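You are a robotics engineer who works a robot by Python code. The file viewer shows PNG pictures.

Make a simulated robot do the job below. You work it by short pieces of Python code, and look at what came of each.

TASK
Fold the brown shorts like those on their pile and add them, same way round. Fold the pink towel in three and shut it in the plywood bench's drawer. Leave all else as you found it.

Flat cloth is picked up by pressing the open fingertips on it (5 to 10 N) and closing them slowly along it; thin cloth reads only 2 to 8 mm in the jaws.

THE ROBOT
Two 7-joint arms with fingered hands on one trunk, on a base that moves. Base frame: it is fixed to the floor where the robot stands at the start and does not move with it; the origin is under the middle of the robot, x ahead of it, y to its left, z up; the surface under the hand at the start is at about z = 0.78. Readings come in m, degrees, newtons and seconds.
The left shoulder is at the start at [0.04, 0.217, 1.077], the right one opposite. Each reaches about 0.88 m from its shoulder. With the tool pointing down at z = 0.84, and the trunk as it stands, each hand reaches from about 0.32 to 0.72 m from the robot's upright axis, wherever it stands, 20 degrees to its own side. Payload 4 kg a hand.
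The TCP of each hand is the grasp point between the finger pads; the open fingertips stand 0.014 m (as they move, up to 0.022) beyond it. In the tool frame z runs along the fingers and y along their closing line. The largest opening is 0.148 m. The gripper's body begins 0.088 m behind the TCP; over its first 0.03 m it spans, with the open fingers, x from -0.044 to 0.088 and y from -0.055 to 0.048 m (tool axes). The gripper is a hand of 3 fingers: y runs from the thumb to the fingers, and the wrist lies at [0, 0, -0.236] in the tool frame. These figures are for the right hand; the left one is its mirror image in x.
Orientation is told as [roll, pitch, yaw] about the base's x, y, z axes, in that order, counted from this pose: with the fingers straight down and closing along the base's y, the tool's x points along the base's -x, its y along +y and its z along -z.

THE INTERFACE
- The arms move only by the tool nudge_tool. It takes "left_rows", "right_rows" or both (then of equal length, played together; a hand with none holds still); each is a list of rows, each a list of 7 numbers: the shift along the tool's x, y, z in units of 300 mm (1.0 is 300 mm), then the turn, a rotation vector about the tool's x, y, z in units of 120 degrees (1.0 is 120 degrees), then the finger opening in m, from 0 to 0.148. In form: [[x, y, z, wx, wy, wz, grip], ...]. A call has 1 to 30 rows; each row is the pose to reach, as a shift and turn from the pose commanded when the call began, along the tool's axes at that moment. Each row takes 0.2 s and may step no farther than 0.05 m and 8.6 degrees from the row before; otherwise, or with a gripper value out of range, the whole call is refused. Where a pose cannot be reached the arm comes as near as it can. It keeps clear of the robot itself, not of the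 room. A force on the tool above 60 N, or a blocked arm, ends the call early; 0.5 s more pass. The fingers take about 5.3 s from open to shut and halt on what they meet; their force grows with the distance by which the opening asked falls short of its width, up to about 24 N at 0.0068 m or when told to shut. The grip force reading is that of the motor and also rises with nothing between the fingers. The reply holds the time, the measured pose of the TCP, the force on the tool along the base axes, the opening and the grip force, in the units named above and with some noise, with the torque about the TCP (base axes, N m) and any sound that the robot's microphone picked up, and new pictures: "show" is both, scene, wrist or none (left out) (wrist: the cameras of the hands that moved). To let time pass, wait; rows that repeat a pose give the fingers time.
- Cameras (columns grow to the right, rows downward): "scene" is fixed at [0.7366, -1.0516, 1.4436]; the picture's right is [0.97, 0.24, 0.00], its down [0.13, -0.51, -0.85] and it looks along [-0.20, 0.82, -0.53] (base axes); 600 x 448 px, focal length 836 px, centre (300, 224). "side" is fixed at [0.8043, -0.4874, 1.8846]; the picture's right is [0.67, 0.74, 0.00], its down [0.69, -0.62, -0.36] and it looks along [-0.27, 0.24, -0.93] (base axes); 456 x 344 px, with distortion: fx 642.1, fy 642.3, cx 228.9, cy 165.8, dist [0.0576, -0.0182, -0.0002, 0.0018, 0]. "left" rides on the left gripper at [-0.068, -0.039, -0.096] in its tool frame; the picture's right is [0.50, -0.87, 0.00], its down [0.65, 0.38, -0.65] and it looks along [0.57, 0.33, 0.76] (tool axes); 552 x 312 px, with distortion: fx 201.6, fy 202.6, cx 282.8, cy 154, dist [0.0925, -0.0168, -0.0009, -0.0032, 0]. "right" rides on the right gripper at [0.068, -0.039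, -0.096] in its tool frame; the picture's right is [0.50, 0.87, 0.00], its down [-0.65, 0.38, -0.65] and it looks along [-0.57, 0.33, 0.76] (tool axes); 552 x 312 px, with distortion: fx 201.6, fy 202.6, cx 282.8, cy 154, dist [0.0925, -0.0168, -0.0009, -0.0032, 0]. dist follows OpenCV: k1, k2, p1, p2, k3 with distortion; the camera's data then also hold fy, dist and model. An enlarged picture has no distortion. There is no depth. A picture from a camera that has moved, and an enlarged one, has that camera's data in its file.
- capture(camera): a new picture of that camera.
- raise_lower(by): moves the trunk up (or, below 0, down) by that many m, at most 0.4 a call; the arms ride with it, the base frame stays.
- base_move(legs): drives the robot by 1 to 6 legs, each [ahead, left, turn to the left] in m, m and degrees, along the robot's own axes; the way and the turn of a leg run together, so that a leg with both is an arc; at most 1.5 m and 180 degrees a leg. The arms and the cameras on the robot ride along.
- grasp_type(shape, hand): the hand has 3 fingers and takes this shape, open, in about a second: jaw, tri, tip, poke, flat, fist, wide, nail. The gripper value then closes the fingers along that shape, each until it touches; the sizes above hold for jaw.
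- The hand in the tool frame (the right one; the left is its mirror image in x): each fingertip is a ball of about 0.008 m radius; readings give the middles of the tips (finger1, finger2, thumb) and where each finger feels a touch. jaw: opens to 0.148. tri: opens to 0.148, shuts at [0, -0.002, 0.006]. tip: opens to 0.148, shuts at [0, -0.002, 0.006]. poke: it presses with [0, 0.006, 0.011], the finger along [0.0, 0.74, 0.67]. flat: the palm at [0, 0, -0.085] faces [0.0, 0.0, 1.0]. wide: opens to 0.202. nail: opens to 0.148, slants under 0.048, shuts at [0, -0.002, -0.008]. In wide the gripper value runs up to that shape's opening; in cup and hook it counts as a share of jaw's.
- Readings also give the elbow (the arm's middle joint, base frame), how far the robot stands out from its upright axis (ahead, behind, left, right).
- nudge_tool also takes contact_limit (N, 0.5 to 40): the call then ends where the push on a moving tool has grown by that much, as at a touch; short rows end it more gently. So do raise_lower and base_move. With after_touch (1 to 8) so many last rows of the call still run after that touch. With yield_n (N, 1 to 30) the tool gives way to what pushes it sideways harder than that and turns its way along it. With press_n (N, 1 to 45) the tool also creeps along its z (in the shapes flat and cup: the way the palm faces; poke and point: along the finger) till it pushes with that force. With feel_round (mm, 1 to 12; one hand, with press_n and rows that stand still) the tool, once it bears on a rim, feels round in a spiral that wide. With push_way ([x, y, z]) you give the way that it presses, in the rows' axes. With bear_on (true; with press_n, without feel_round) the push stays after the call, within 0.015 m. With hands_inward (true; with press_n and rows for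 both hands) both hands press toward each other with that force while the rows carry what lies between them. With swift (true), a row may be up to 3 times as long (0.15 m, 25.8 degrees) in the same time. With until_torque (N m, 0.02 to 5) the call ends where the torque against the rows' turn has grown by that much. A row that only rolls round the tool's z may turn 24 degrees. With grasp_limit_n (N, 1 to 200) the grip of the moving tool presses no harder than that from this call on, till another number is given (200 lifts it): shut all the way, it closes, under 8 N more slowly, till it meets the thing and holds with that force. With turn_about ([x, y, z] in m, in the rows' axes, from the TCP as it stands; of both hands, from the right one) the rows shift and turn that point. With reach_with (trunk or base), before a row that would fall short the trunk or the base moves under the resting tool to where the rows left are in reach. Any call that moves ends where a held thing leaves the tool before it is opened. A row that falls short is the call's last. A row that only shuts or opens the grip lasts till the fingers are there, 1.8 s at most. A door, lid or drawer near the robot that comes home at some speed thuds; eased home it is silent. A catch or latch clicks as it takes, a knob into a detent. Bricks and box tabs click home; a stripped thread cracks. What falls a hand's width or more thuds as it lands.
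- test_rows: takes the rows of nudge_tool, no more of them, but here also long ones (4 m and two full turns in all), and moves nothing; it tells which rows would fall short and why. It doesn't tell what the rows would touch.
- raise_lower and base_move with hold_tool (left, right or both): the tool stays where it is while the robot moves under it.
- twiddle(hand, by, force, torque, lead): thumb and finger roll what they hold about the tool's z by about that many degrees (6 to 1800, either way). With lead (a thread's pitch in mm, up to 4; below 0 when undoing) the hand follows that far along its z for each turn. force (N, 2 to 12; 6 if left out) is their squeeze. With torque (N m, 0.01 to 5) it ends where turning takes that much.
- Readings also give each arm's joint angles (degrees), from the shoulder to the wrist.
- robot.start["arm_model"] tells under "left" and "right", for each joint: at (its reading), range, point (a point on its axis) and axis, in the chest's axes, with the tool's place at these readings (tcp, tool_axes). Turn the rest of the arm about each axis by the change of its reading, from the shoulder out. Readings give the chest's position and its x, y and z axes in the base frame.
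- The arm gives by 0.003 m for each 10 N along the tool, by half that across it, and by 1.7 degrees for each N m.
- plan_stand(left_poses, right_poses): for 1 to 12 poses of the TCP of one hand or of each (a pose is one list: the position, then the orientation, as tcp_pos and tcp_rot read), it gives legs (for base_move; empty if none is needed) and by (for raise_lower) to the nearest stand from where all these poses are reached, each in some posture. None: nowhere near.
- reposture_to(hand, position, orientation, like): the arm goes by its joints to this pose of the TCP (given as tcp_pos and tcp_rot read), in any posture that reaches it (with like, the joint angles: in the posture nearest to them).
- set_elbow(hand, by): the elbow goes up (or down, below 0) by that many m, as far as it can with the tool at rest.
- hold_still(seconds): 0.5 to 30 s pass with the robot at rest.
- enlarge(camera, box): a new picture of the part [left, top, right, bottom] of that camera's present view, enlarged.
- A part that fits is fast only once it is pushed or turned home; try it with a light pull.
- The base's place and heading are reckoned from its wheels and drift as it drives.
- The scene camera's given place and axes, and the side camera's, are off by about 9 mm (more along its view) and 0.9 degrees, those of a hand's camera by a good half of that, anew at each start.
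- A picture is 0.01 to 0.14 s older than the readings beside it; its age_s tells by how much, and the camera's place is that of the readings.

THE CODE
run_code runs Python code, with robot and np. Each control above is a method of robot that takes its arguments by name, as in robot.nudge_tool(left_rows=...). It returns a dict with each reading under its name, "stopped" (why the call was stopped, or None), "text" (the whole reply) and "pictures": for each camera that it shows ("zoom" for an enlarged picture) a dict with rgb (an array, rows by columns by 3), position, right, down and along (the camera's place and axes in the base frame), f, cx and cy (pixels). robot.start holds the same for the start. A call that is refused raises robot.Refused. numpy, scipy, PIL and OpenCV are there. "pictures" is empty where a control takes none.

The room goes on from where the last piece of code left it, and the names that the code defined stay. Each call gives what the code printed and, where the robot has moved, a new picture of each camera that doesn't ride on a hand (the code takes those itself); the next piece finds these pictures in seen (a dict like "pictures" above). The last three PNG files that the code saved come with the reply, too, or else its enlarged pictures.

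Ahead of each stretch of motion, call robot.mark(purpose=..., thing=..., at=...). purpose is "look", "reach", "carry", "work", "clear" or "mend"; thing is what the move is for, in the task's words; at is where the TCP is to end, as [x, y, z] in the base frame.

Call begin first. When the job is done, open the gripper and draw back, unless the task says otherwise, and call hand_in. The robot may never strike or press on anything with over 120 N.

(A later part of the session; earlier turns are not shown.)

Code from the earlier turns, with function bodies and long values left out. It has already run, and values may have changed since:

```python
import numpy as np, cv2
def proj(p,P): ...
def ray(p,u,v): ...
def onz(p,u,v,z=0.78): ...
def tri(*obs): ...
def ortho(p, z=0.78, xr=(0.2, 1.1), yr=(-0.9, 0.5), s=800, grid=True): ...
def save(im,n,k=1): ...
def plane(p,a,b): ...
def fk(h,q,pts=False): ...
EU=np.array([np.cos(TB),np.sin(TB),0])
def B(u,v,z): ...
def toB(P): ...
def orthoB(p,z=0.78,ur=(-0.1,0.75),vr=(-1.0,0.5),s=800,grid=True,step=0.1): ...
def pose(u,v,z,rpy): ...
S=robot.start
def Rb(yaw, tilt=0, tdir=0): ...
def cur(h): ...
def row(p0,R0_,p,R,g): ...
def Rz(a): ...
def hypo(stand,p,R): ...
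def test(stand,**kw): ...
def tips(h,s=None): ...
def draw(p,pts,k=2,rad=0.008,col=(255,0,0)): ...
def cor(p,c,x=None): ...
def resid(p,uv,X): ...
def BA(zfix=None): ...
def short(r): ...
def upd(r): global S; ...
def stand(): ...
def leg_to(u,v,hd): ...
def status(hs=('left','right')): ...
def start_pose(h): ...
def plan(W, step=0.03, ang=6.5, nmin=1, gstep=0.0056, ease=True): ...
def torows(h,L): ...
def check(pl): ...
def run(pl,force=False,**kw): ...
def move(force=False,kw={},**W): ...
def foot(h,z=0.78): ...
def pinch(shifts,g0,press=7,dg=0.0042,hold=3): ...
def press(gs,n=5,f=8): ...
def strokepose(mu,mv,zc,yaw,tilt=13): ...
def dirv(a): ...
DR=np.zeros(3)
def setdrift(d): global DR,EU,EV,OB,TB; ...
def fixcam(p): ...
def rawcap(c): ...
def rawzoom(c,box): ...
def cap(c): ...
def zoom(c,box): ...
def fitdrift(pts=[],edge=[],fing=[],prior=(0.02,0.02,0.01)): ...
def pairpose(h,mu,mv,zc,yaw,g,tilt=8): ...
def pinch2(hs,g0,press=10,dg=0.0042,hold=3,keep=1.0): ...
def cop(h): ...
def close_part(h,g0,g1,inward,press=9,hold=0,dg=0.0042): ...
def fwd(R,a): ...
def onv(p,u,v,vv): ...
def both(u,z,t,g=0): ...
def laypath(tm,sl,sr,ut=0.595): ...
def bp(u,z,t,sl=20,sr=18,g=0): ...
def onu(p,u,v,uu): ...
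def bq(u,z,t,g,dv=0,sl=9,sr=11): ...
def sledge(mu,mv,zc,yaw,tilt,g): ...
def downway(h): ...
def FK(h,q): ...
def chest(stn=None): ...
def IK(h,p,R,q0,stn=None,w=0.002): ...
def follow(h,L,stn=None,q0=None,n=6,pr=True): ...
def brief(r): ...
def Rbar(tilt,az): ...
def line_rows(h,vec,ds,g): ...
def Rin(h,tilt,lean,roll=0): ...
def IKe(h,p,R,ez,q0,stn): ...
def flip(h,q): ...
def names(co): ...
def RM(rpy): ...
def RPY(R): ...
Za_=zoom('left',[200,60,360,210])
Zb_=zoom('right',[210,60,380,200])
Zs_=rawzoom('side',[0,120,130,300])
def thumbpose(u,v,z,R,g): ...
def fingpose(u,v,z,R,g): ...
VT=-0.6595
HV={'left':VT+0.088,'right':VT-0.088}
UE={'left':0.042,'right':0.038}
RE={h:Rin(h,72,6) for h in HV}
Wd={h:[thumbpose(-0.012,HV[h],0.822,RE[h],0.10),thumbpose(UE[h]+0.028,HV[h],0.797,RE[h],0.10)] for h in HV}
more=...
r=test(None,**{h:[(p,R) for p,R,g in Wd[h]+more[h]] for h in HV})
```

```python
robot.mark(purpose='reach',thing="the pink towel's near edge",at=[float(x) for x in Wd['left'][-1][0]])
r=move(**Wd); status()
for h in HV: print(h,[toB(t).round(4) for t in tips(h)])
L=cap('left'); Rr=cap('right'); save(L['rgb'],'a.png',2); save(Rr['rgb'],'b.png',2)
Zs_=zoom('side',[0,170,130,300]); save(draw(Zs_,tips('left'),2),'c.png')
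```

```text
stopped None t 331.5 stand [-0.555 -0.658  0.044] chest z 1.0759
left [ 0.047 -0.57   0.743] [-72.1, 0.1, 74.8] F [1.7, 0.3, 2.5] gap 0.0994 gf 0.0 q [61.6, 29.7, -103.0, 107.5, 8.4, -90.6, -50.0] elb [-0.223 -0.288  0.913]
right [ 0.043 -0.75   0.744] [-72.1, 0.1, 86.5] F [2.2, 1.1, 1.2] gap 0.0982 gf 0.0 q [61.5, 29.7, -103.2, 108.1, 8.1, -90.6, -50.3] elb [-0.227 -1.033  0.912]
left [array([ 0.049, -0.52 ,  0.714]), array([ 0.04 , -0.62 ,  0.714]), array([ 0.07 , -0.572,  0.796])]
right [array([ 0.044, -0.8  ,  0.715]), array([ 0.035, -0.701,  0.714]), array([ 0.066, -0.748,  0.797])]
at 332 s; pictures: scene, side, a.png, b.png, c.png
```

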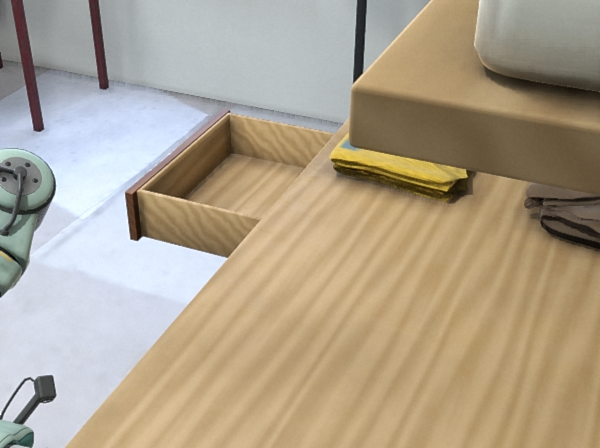

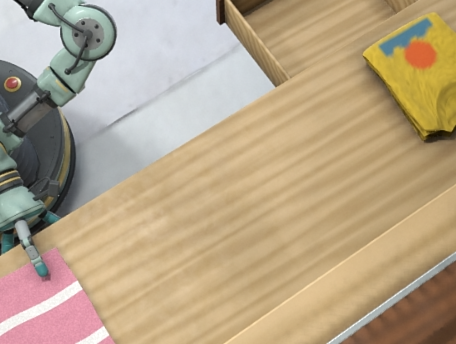

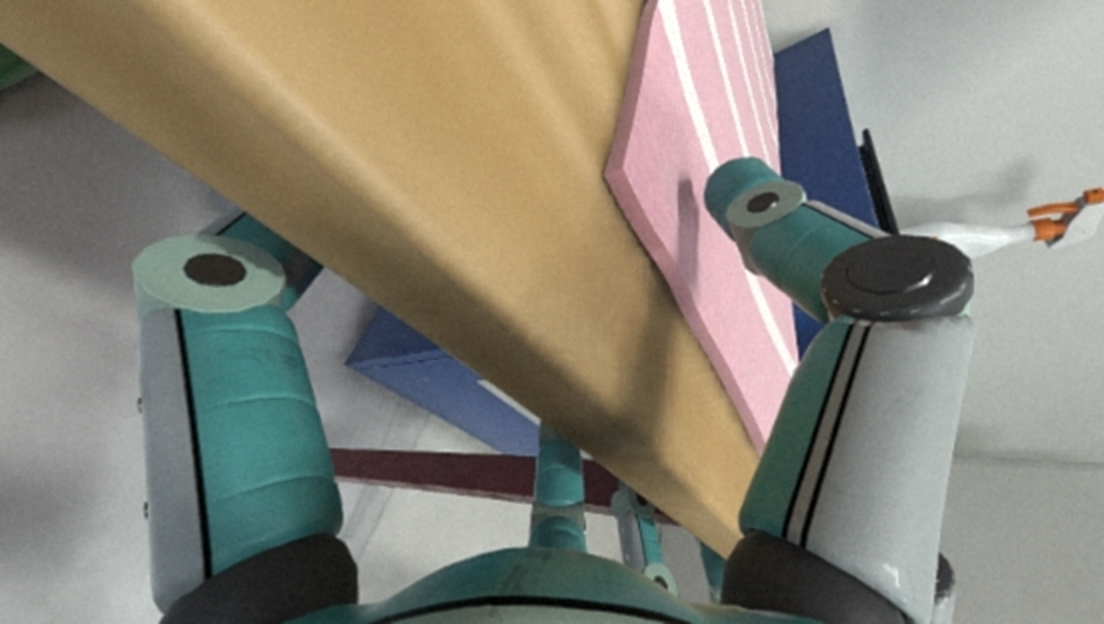

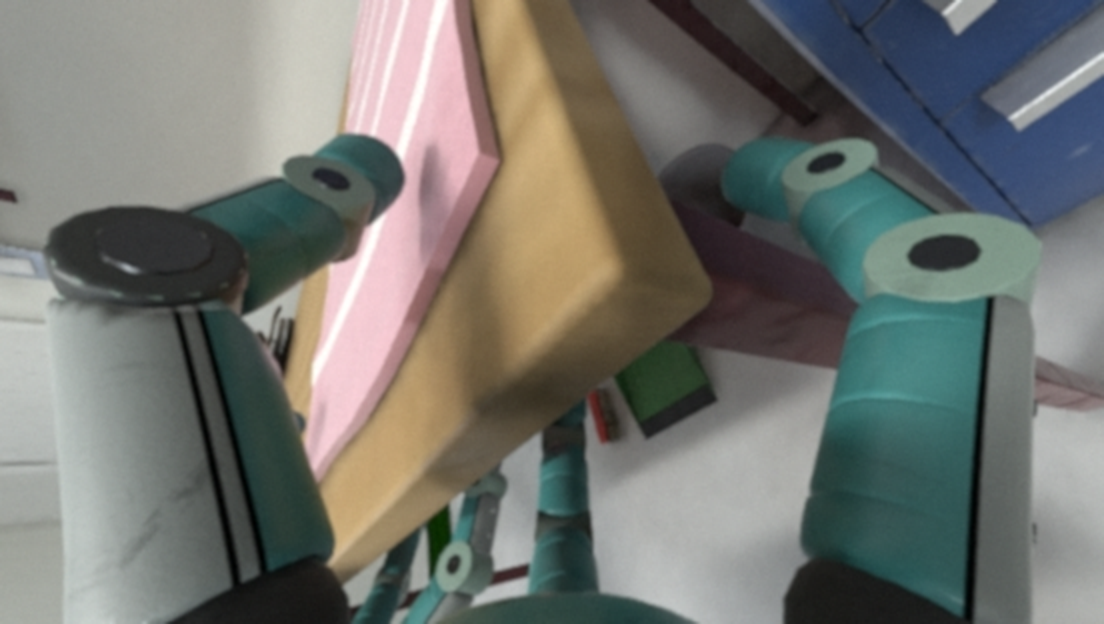

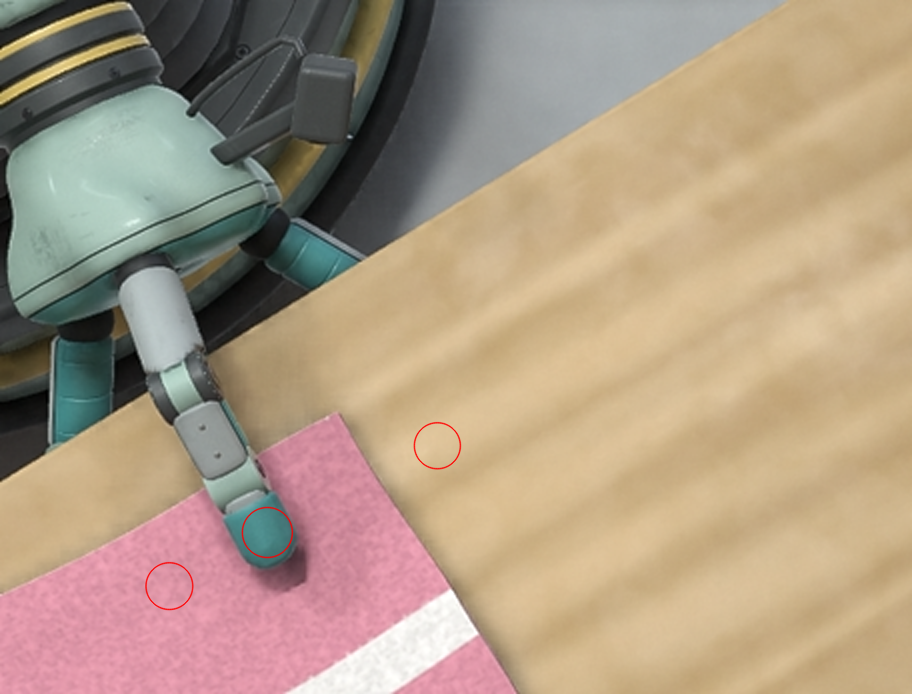

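```python
robot.mark(purpose='work',thing='the pink towel',at=[float(x) for x in cur('left')[0]-0.06*EU])
def dragrows(h,dist,g,n0=4,n=9):
    s=np.arange(1,n+1)/n; s=s-0.6*np.sin(2*np.pi*s)/(2*np.pi)
    return line_rows(h,-EU,[0]*n0+list(s*dist),g)
dist={h:toB(tips(h)[2])[0]-0.009 for h in HV}; print(dist)
r=upd(robot.nudge_tool(**{h+'_rows':dragrows(h,dist[h],0.10) for h in HV},press_n=5.5,push_way=downway('left'))); CMD={'left':None,'right':None}
status(); print(r['text'][:200])
for h in HV: print(h,[toB(t).round(4) for t in tips(h)])
L=cap('left'); Rr=cap('right'); save(L['rgb'],'a.png',2); save(Rr['rgb'],'b.png',2)
Zs_=zoom('side',[0,190,130,320]); save(Zs_['rgb'],'c.png',2)
```

```text
{'left': np.float64(0.061436011389491695), 'right': np.float64(0.056901645800240465)}
stopped None t 334.7 stand [-0.555 -0.658  0.044] chest z 1.0759
left [-0.015 -0.57   0.737] [-72.1, 0.1, 74.8] F [2.3, -0.2, 3.2] gap 0.0994 gf 0.1 q [54.5, 31.6, -101.4, 117.1, 7.0, -101.3, -49.2] elb [-0.249 -0.277  0.882]
right [-0.013 -0.75   0.735] [-72.2, 0.1, 86.5] F [4.0, 0.3, 4.8] gap 0.1001 gf 0.1 q [54.8, 31.4, -102.0, 116.3, 6.2, -100.1, -49.4] elb [-0.252 -1.042  0.883]
t: 334.7
left_tcp_pos: [0.3326, -0.5765, 0.7369]
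left_tcp_rot: [-72.1, 0.1, 74.8]
left_contact_force: [2.3, -0.2, 3.2]
left_moment: [0.1, 0.52, -0.06]
left_finger_gap: 0.0994
left_grip_force: 0.1
left
left [array([-0.013, -0.52 ,  0.708]), array([-0.022, -0.62 ,  0.707]), array([ 0.01 , -0.572,  0.791])]
right [array([-0.012, -0.799,  0.706]), array([-0.021, -0.701,  0.706]), array([ 0.011, -0.747,  0.791])]
at 335 s; pictures: scene, side, a.png, b.png, c.png
```

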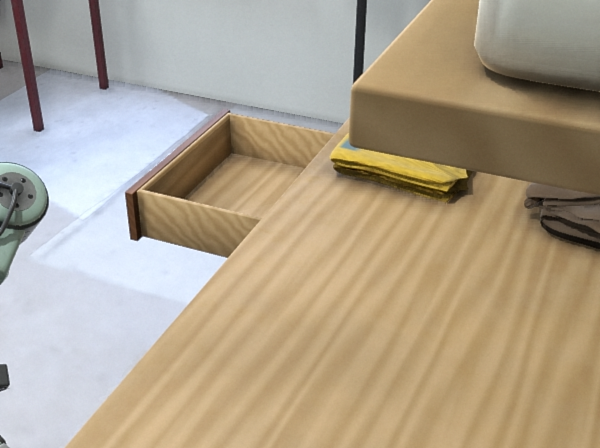

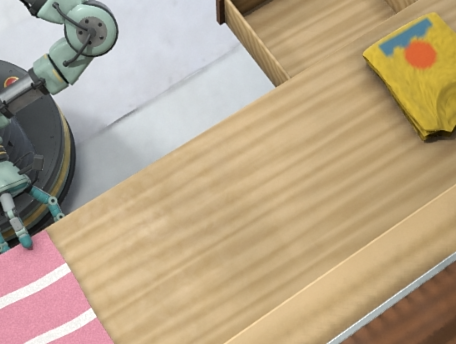

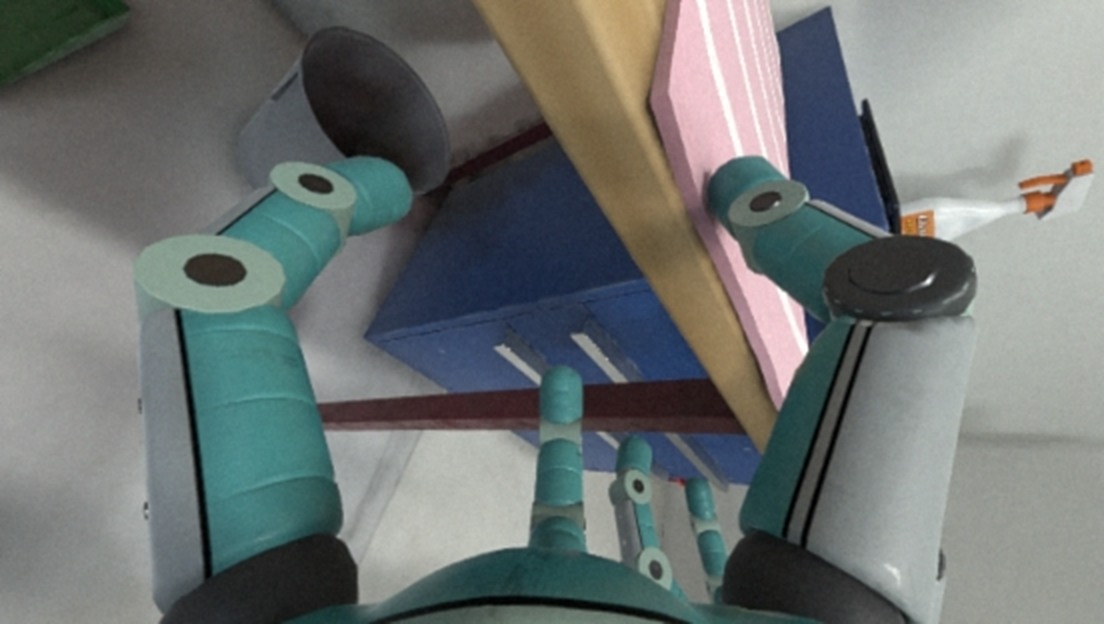

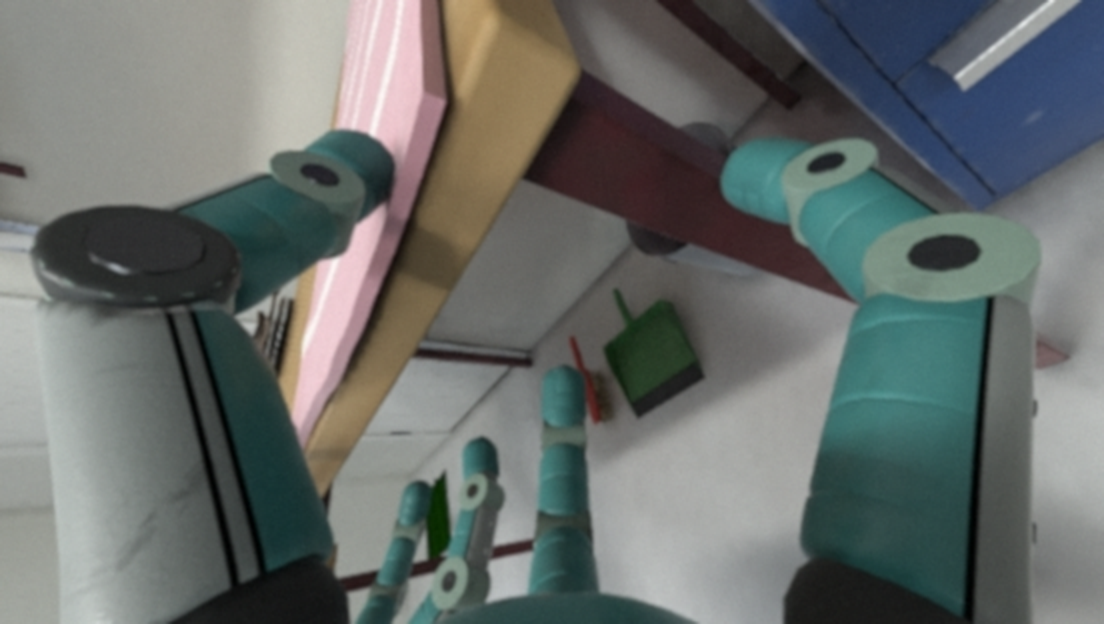

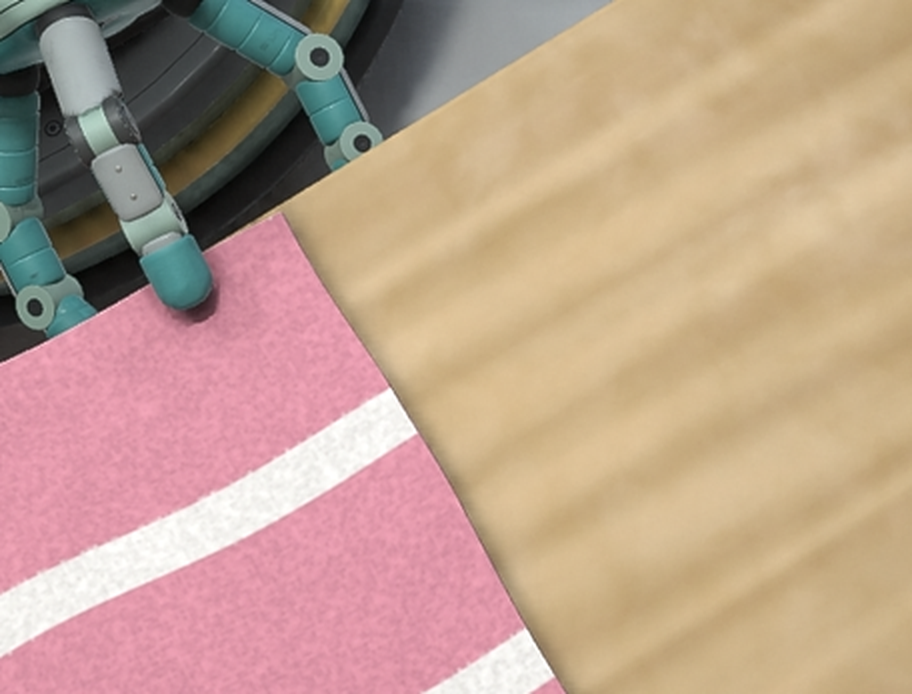

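```python
print('NL side',toB(onz(Zs_,283/2,212/2,0.783)).round(4),'NL left',toB(onz(L,667/2,90/2,0.783)).round(4),'NR right',toB(onz(Rr,424/2,93/2,0.783)).round(4))
print('edge',toB(onz(Zs_,100/2,313/2,0.783)).round(4),toB(onz(Zs_,0,362/2,0.783)).round(4))
Za_=zoom('left',[270,20,430,230]); Zb_=zoom('right',[130,20,290,240]); save(Za_['rgb'],'a.png',2); save(Zb_['rgb'],'b.png',2)
save(np.hstack([orthoB(p,0.783,(-0.06,0.15),(-0.84,-0.48),1500,step=0.05) for p in (L,Rr)]),'c.png')
```

```text
NL side [ 0.005 -0.536  0.783] NL left [ 0.01  -0.537  0.783] NR right [ 0.003 -0.777  0.783]
edge [ 0.002 -0.602  0.783] [-0.001 -0.637  0.783]
at 335 s; pictures: a.png, b.png, c.png
```

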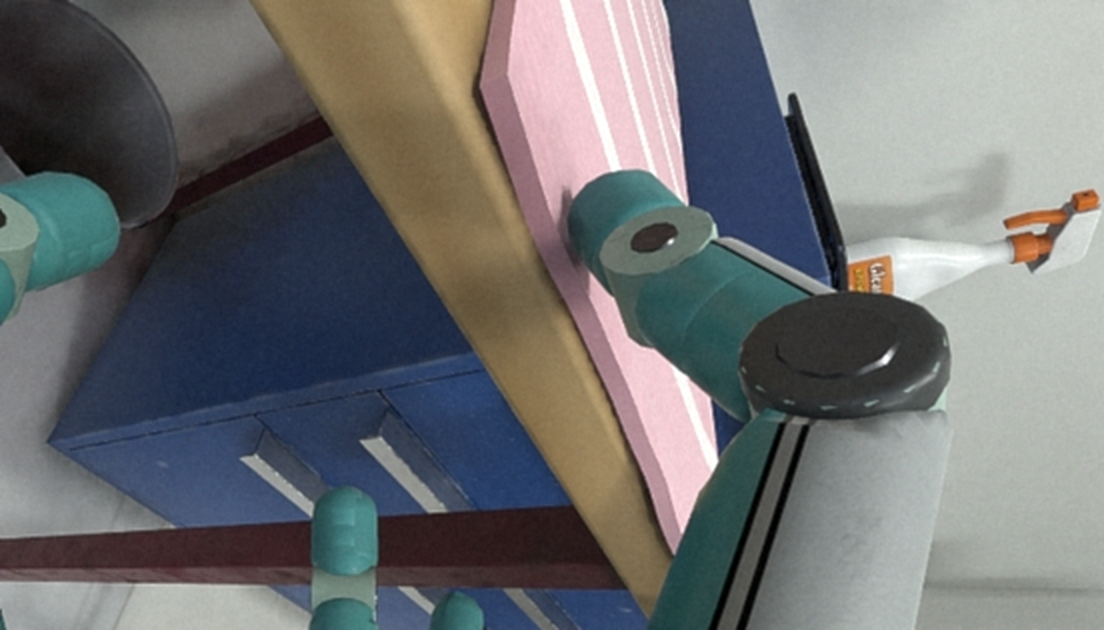

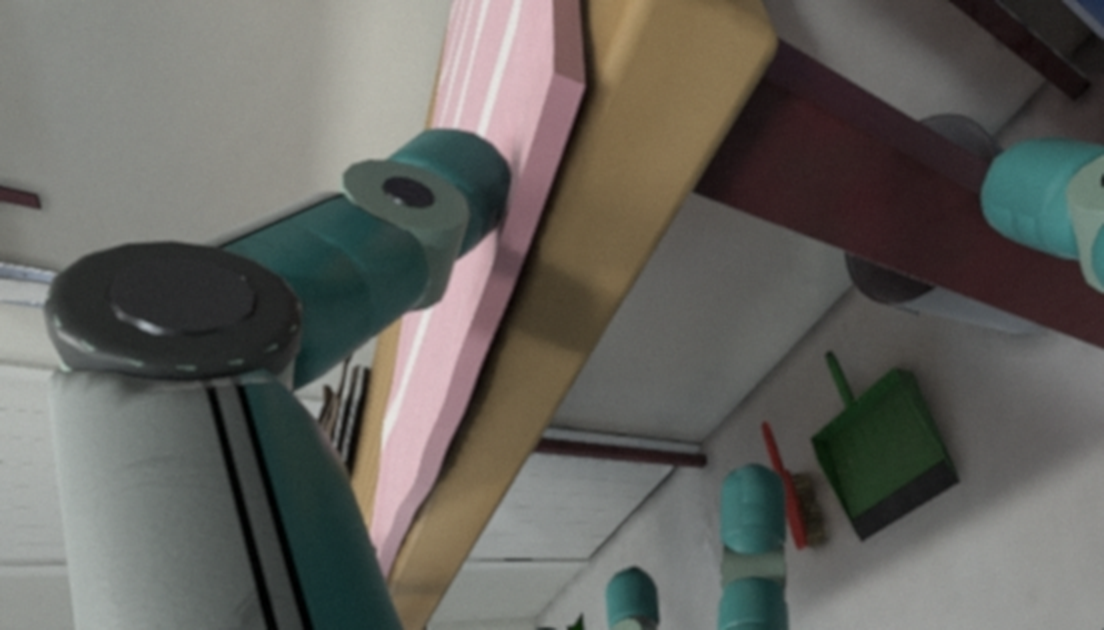

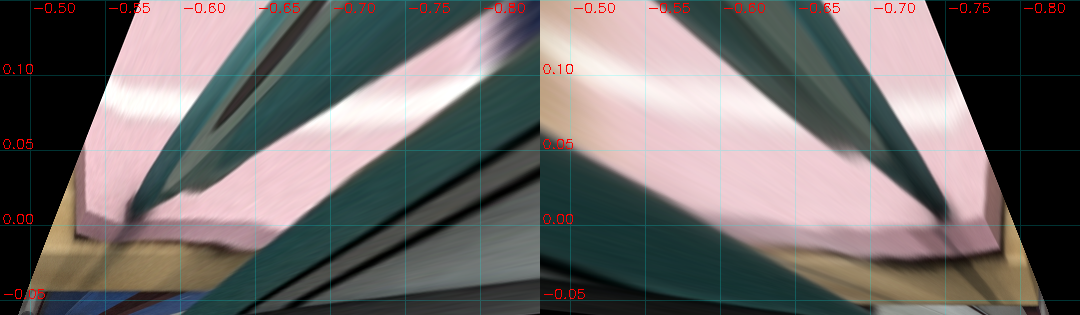

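```python
robot.mark(purpose='mend',thing="the pink towel's near edge",at=[float(x) for x in cur('left')[0]])
U2={'left':0.042,'right':0.037}
r=move(**{h:[thumbpose(0.014,HV[h],0.797,RE[h],0.10),thumbpose(U2[h]-0.003,HV[h],0.797,RE[h],0.10),thumbpose(U2[h],HV[h],0.786,RE[h],0.10)] for h in HV},step=0.012)
status()
for h in HV: print(h,[toB(t).round(4) for t in tips(h)])
if all(S[h+'_contact_force'][2]>4.0 for h in HV):
    r=move(**{h:[thumbpose(0.007,HV[h],0.786,RE[h],0.10)] for h in HV},step=0.006)
    status()
    for h in HV: print(h,[toB(t).round(4) for t in tips(h)])
Za_=zoom('left',[220,0,430,240]); Zb_=zoom('right',[130,0,340,240]); save(Za_['rgb'],'a.png',2); save(Zb_['rgb'],'b.png',2)
Zs_=zoom('side',[0,190,130,320]); save(Zs_['rgb'],'c.png',2)
```

```text
stopped None t 336.4 stand [-0.555 -0.658  0.044] chest z 1.0759
left [ 0.018 -0.569  0.733] [-72.3, 0.1, 74.3] F [1.0, 0.2, 5.5] gap 0.1005 gf 0.1 q [57.3, 31.0, -102.0, 111.1, 5.7, -93.8, -50.1] elb [-0.239 -0.281  0.894]
right [ 0.013 -0.75   0.733] [-72.3, -0.1, 86.4] F [1.5, 1.4, 5.7] gap 0.0999 gf 0.1 q [56.9, 30.6, -101.9, 111.6, 5.7, -94.6, -50.1] elb [-0.244 -1.037  0.892]
left [array([ 0.02 , -0.519,  0.704]), array([ 0.009, -0.619,  0.704]), array([ 0.041, -0.572,  0.789])]
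right [array([ 0.014, -0.799,  0.704]), array([ 0.005, -0.701,  0.704]), array([ 0.037, -0.748,  0.79 ])]
stopped None t 338.3 stand [-0.555 -0.658  0.044] chest z 1.0762
left [-0.015 -0.569  0.735] [-72.4, 0.1, 74.3] F [3.8, -0.8, 7.6] gap 0.0999 gf 0.0 q [54.6, 31.9, -102.1, 116.7, 5.7, -100.3, -49.0] elb [-0.251 -0.275  0.883]
right [-0.015 -0.75   0.736] [-72.3, -0.3, 86.4] F [5.0, 1.2, 8.4] gap 0.0999 gf 0.0 q [53.9, 31.6, -101.0, 116.6, 5.6, -99.8, -50.0] elb [-0.255 -1.043  0.88 ]
left [array([-0.013, -0.519,  0.706]), array([-0.024, -0.62 ,  0.706]), array([ 0.009, -0.572,  0.789])]
right [array([-0.014, -0.799,  0.706]), array([-0.023, -0.7  ,  0.706]), array([ 0.009, -0.748,  0.789])]
at 338 s; pictures: scene, side, a.png, b.png, c.png
```

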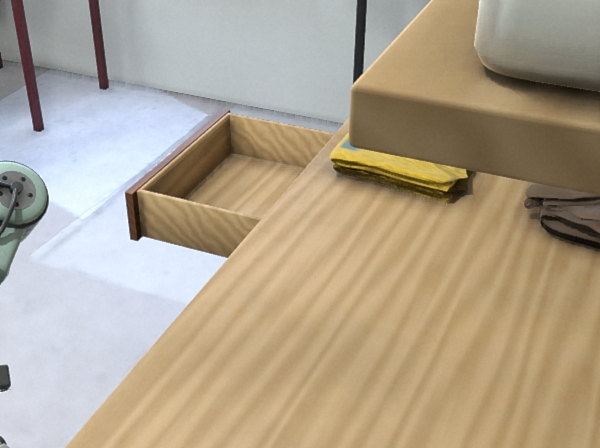

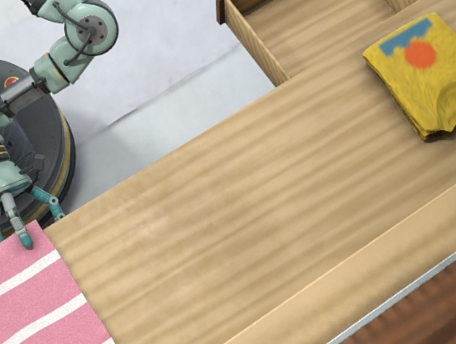

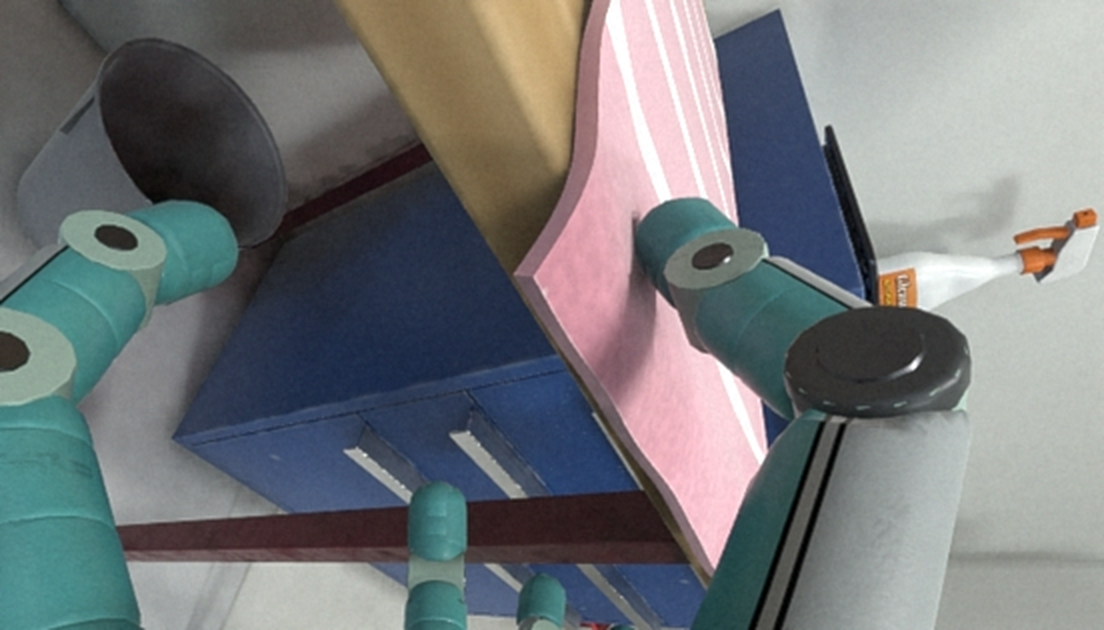

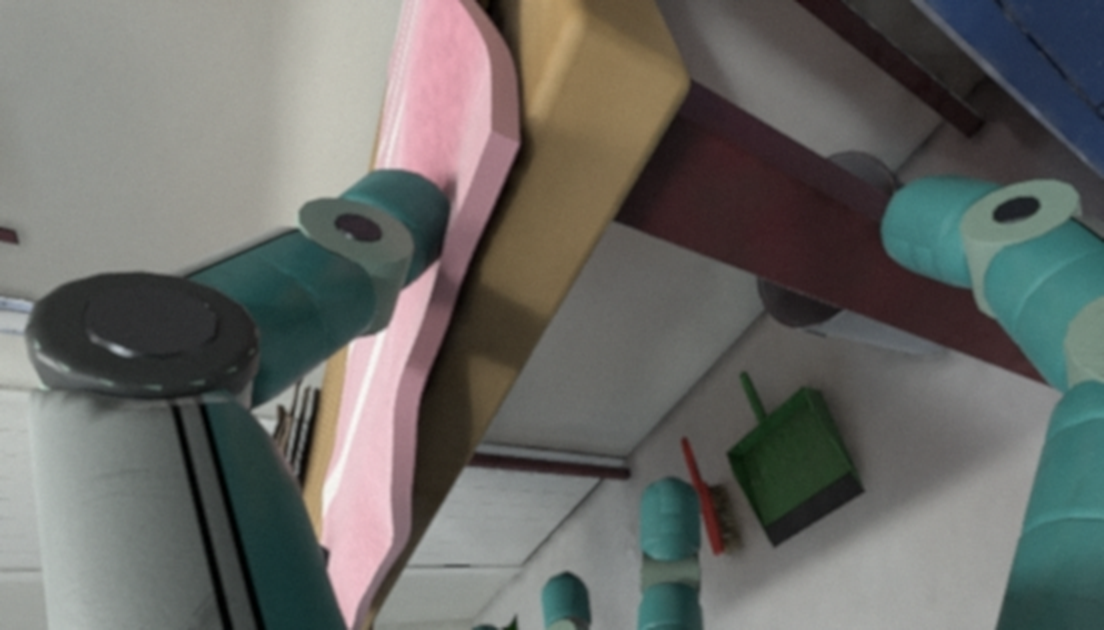

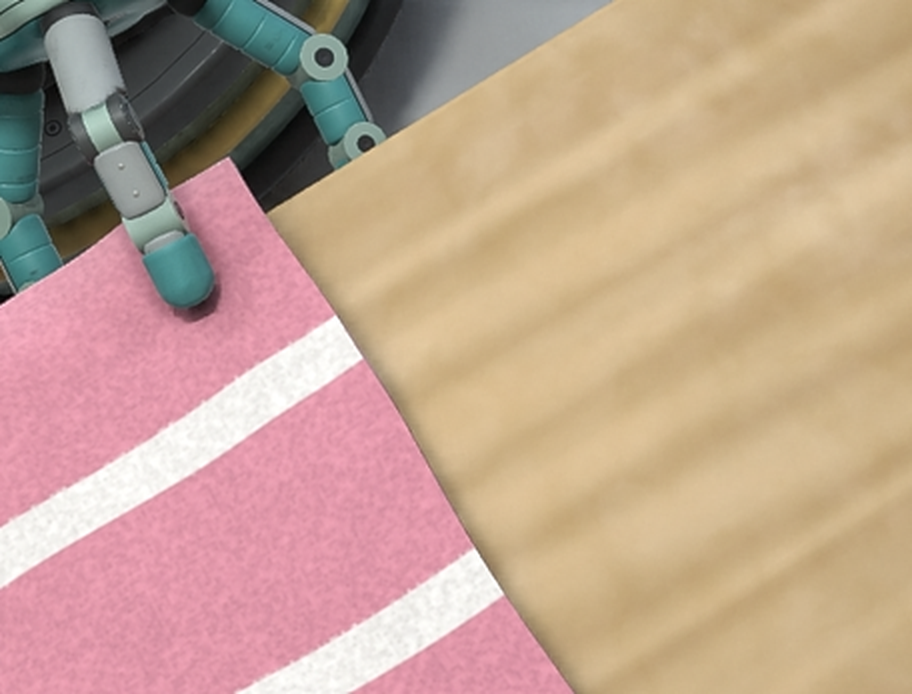

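```python
Rr=cap('right'); L=cap('left'); save(Rr['rgb'],'a.png',2.4)
Zb_=zoom('right',[160,0,280,100]); save(Zb_['rgb'],'b.png',2)
Za_=zoom('left',[330,130,420,240]); save(Za_['rgb'],'c.png',2)
print('NL side',toB(onz(Zs_,230/2,158/2,0.778)).round(4))
print(S['right_touch'] if 'right_touch' in S else None, S.get('left_touch'), S['right_moment'],S['left_moment'])
```

```text
NL side [-0.023 -0.543  0.778]
None [None, None, [-0.0002, -0.0075, 0.0018]] [-0.05, 0.34, -0.34] [0.12, 0.51, -0.06]
at 338 s; pictures: a.png, b.png, c.png
```

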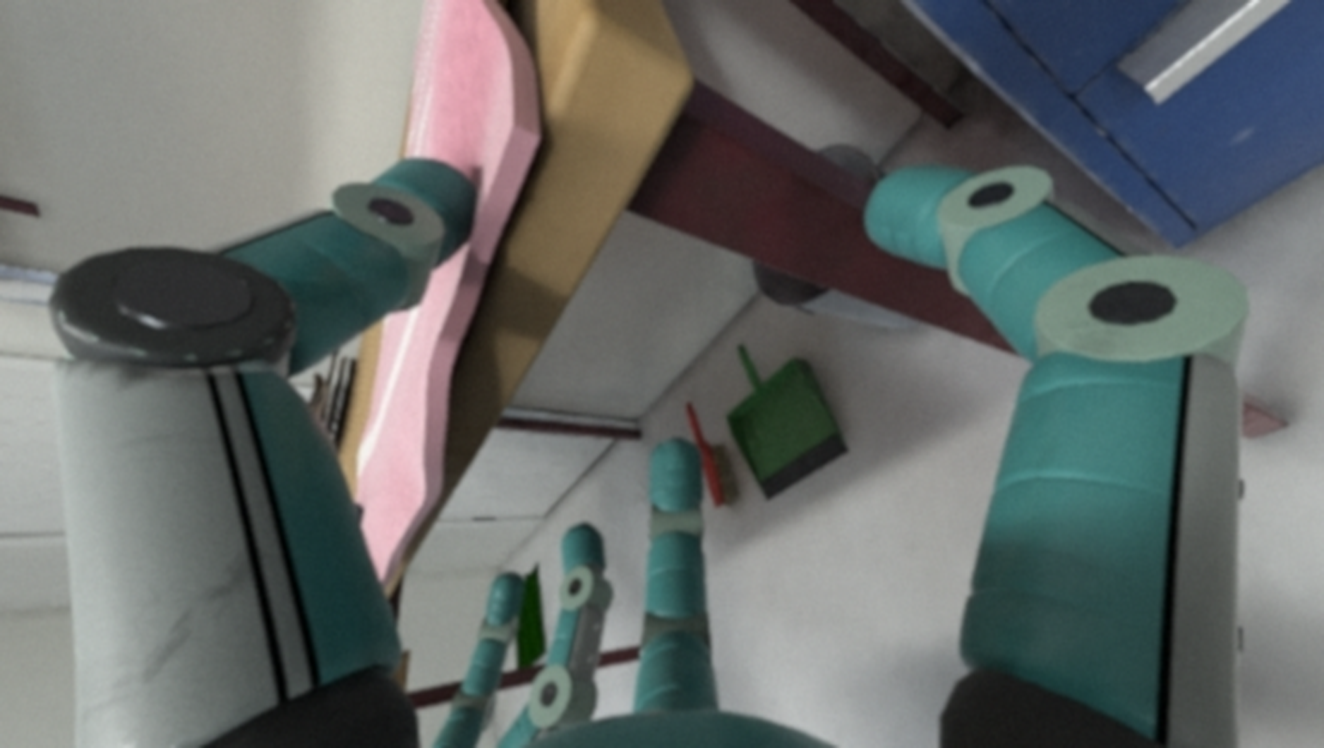

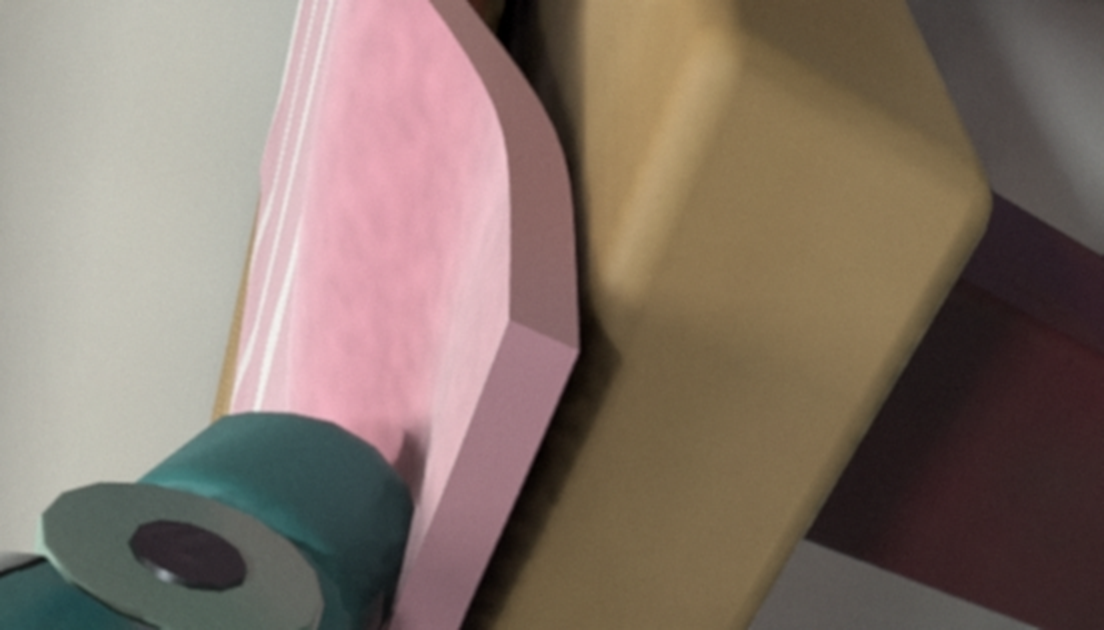

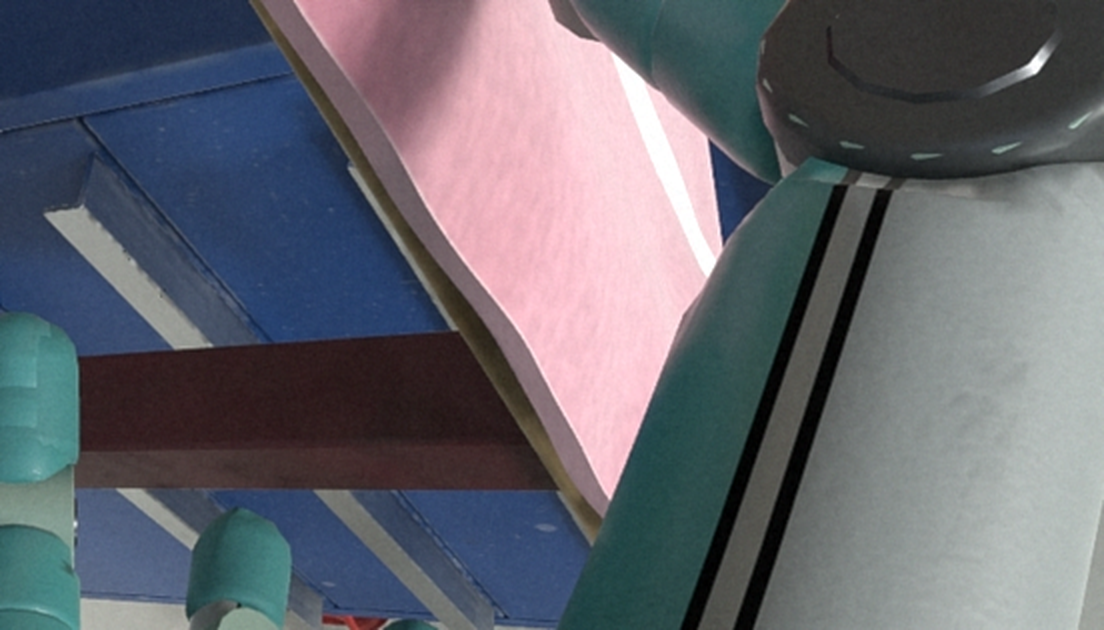

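```python
robot.mark(purpose='reach',thing="the pink towel's near edge",at=[float(x) for x in B(-0.012,HV['left'],0.787)])
def closepath(h,v,R,z0=0.0):
    return [thumbpose(0.002,v,0.7865+z0,R,0.07),thumbpose(0.0,v,0.790+z0,R,0.04),thumbpose(-0.003,v,0.794+z0,R,0.015),thumbpose(-0.005,v,0.794+z0,R,0.0)]
WL_=closepath('left',HV['left'],RE['left'])
WR_=[thumbpose(0.007,HV['right'],0.80,RE['right'],0.10),thumbpose(0.004,HV['right'],0.806,RE['right'],0.095),thumbpose(0.002,HV['right'],0.808,RE['right'],0.092),thumbpose(0.001,HV['right'],0.808,RE['right'],0.09)]
r=move(left=WL_,right=WR_,ease=False)
r=upd(robot.nudge_tool(left_rows=[[0,0,0,0,0,0,0.0]]*2))
status()
for h in HV: print(h,[toB(t).round(4) for t in tips(h)])
Za_=zoom('left',[170,0,430,240]); Zb_=zoom('right',[130,0,340,240]); save(Za_['rgb'],'a.png',2); save(Zb_['rgb'],'b.png',2)
Zs_=zoom('side',[0,190,130,320]); save(Zs_['rgb'],'c.png',2)
```

```text
stopped None t 343.1 stand [-0.555 -0.658  0.044] chest z 1.0764
left [-0.013 -0.571  0.788] [-71.8, -0.3, 74.3] F [1.7, -0.7, 2.5] gap 0.0199 gf 23.9 q [57.4, 33.0, -96.8, 124.2, 14.6, -105.5, -53.7] elb [-0.242 -0.27   0.901]
right [-0.022 -0.751  0.758] [-71.7, -0.3, 86.4] F [2.3, 1.4, 1.4] gap 0.0902 gf 0.1 q [55.2, 32.5, -99.8, 121.4, 9.9, -103.7, -51.0] elb [-0.252 -1.048  0.888]
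left [array([-0.013, -0.566,  0.786]), array([-0.015, -0.575,  0.788]), array([-0.005, -0.572,  0.803])]
right [array([-0.02 , -0.798,  0.731]), array([-0.029, -0.706,  0.731]), array([-0.   , -0.748,  0.807])]
at 343 s; pictures: scene, side, a.png, b.png, c.png
```

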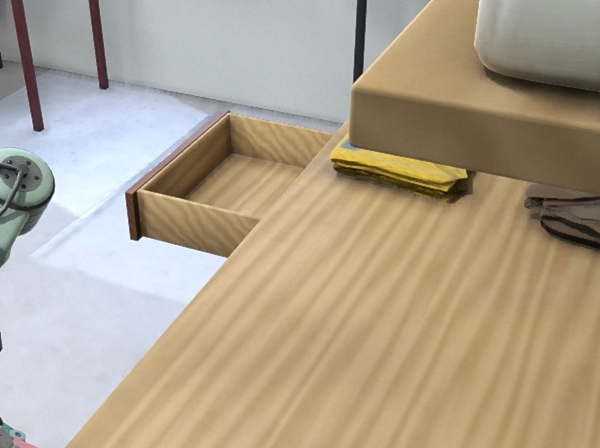

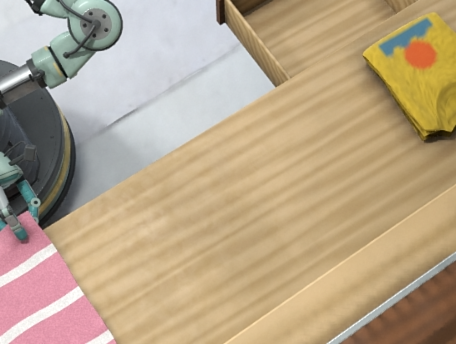

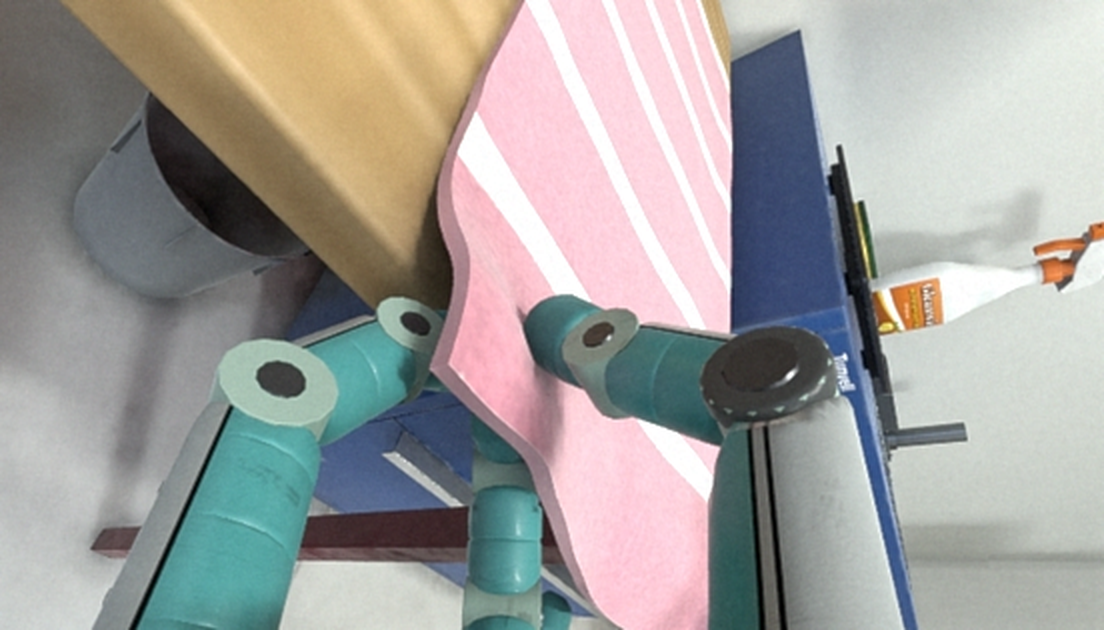

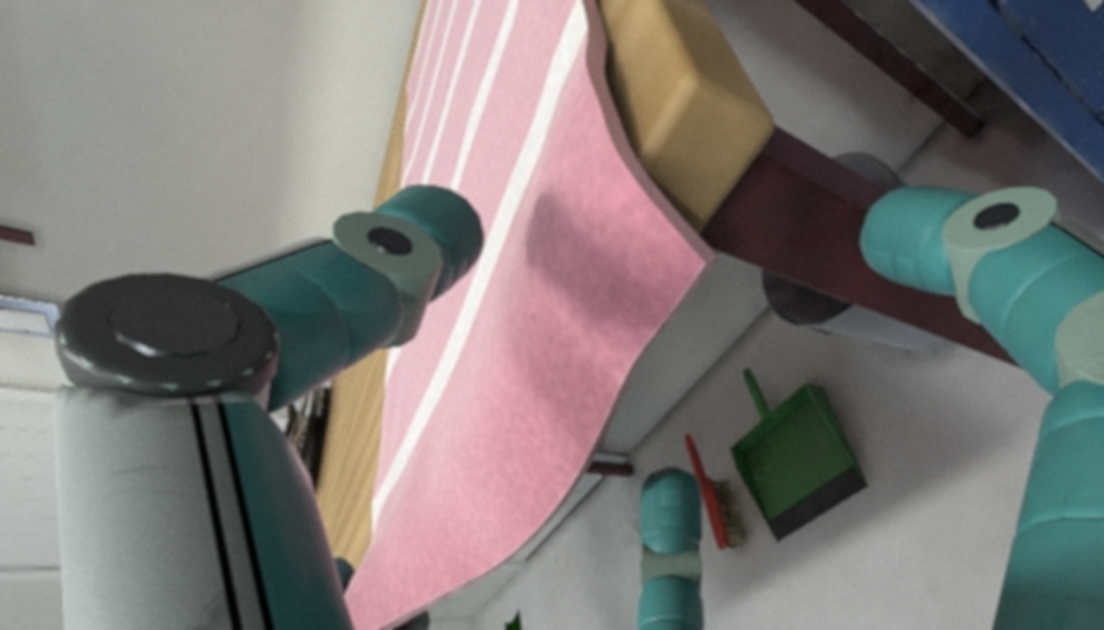

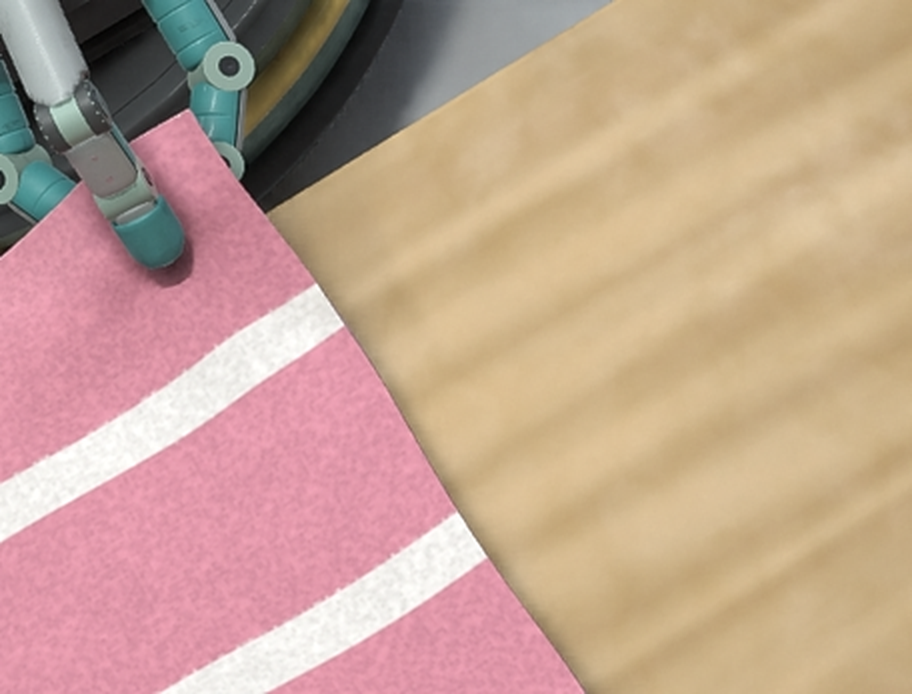

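```python
for vv in (-0.775,-0.783,-0.79): print(vv,onv(Zb_,712/2,258/2,vv).round(4))
print('stripe near edge R',toB(onz(Zb_,587/2,22/2,0.784)).round(4), 'L', toB(onz(Zs_,318/2,284/2,0.784)).round(4))
for vv in (-0.748,-0.72): 
    print(vv,[onv(Zb_,x/2,y/2,vv).round(3) for x,y in ((660,330),(625,380),(590,460))])
pts=[B(u,v,z) for u,v,z in ((-0.018,-0.798,0.731),(-0.01,-0.775,0.755),(-0.01,-0.72,0.755),(-0.01,-0.748,0.775))]
save(draw(Zb_,pts+list(tips('right')),2),'a.png')
```

```text
-0.775 [-0.015 -0.775  0.761]
-0.783 [-0.029 -0.783  0.771]
-0.79 [-0.041 -0.79   0.78 ]
stripe near edge R [ 0.042 -0.785  0.784] L [ 0.034 -0.538  0.784]
-0.748 [array([-0.009, -0.748,  0.755]), array([-0.027, -0.748,  0.768]), array([-0.048, -0.748,  0.779])]
-0.72 [array([ 0.024, -0.72 ,  0.729]), array([-0.002, -0.72 ,  0.748]), array([-0.03 , -0.72 ,  0.763])]
at 343 s; pictures: a.png
```

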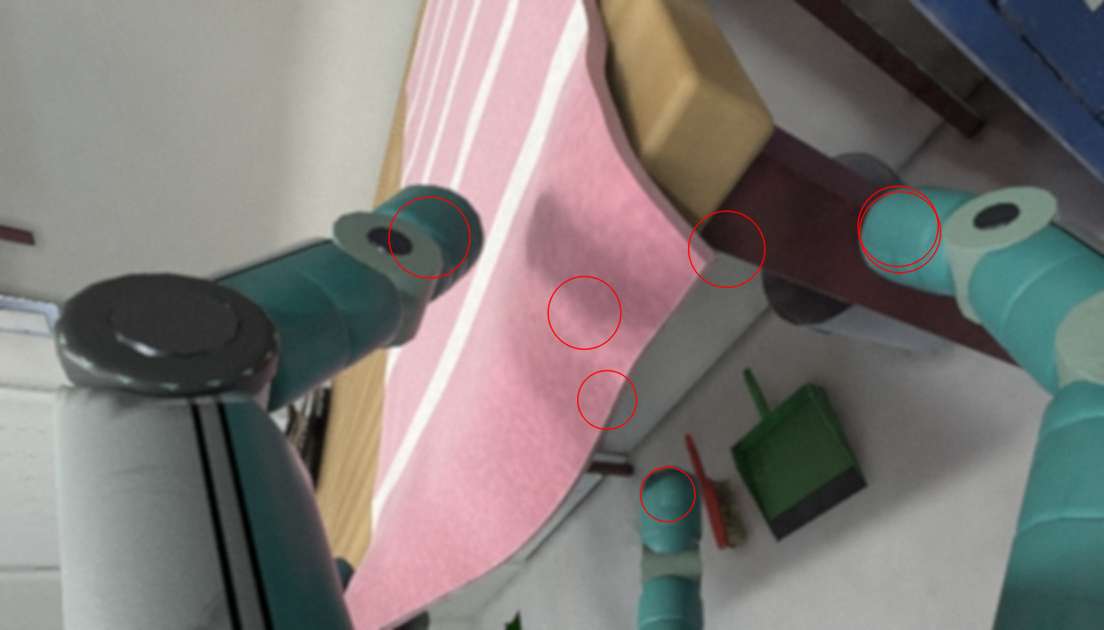

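```python
robot.mark(purpose='reach',thing="the pink towel's near edge",at=[float(x) for x in B(-0.011,HV['right'],0.788)])
h='right'; v=HV[h]; R=RE[h]
Wp_=[thumbpose(0.004,v,0.803,R,0.065),thumbpose(0.001,v,0.799,R,0.04),thumbpose(-0.002,v,0.797,R,0.015),thumbpose(-0.002,v,0.796,R,0.0)]
r=move(right=Wp_,ease=False)
r=upd(robot.nudge_tool(right_rows=[[0,0,0,0,0,0,0.0]]*2))
status()
for h in HV: print(h,[toB(t).round(4) for t in tips(h)])
Za_=zoom('left',[170,0,430,280]); Zb_=zoom('right',[130,0,390,280]); save(Za_['rgb'],'a.png',2); save(Zb_['rgb'],'b.png',2)
```

```text
stopped None t 348.4 stand [-0.555 -0.658  0.044] chest z 1.0764
left [-0.013 -0.571  0.788] [-71.8, -0.3, 74.3] F [1.9, -0.5, 2.4] gap 0.0199 gf 23.5 q [57.4, 33.0, -96.8, 124.2, 14.6, -105.5, -53.7] elb [-0.242 -0.27   0.901]
right [-0.011 -0.749  0.79 ] [-71.8, -0.3, 86.4] F [1.7, 1.4, 1.8] gap 0.012 gf 18.4 q [57.9, 32.8, -96.7, 123.8, 14.9, -104.7, -53.6] elb [-0.244 -1.05   0.903]
left [array([-0.013, -0.566,  0.786]), array([-0.015, -0.575,  0.788]), array([-0.005, -0.572,  0.803])]
right [array([-0.01 , -0.754,  0.784]), array([-0.01 , -0.744,  0.786]), array([-0.004, -0.749,  0.8  ])]
at 348 s; pictures: scene, side, a.png, b.png
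```

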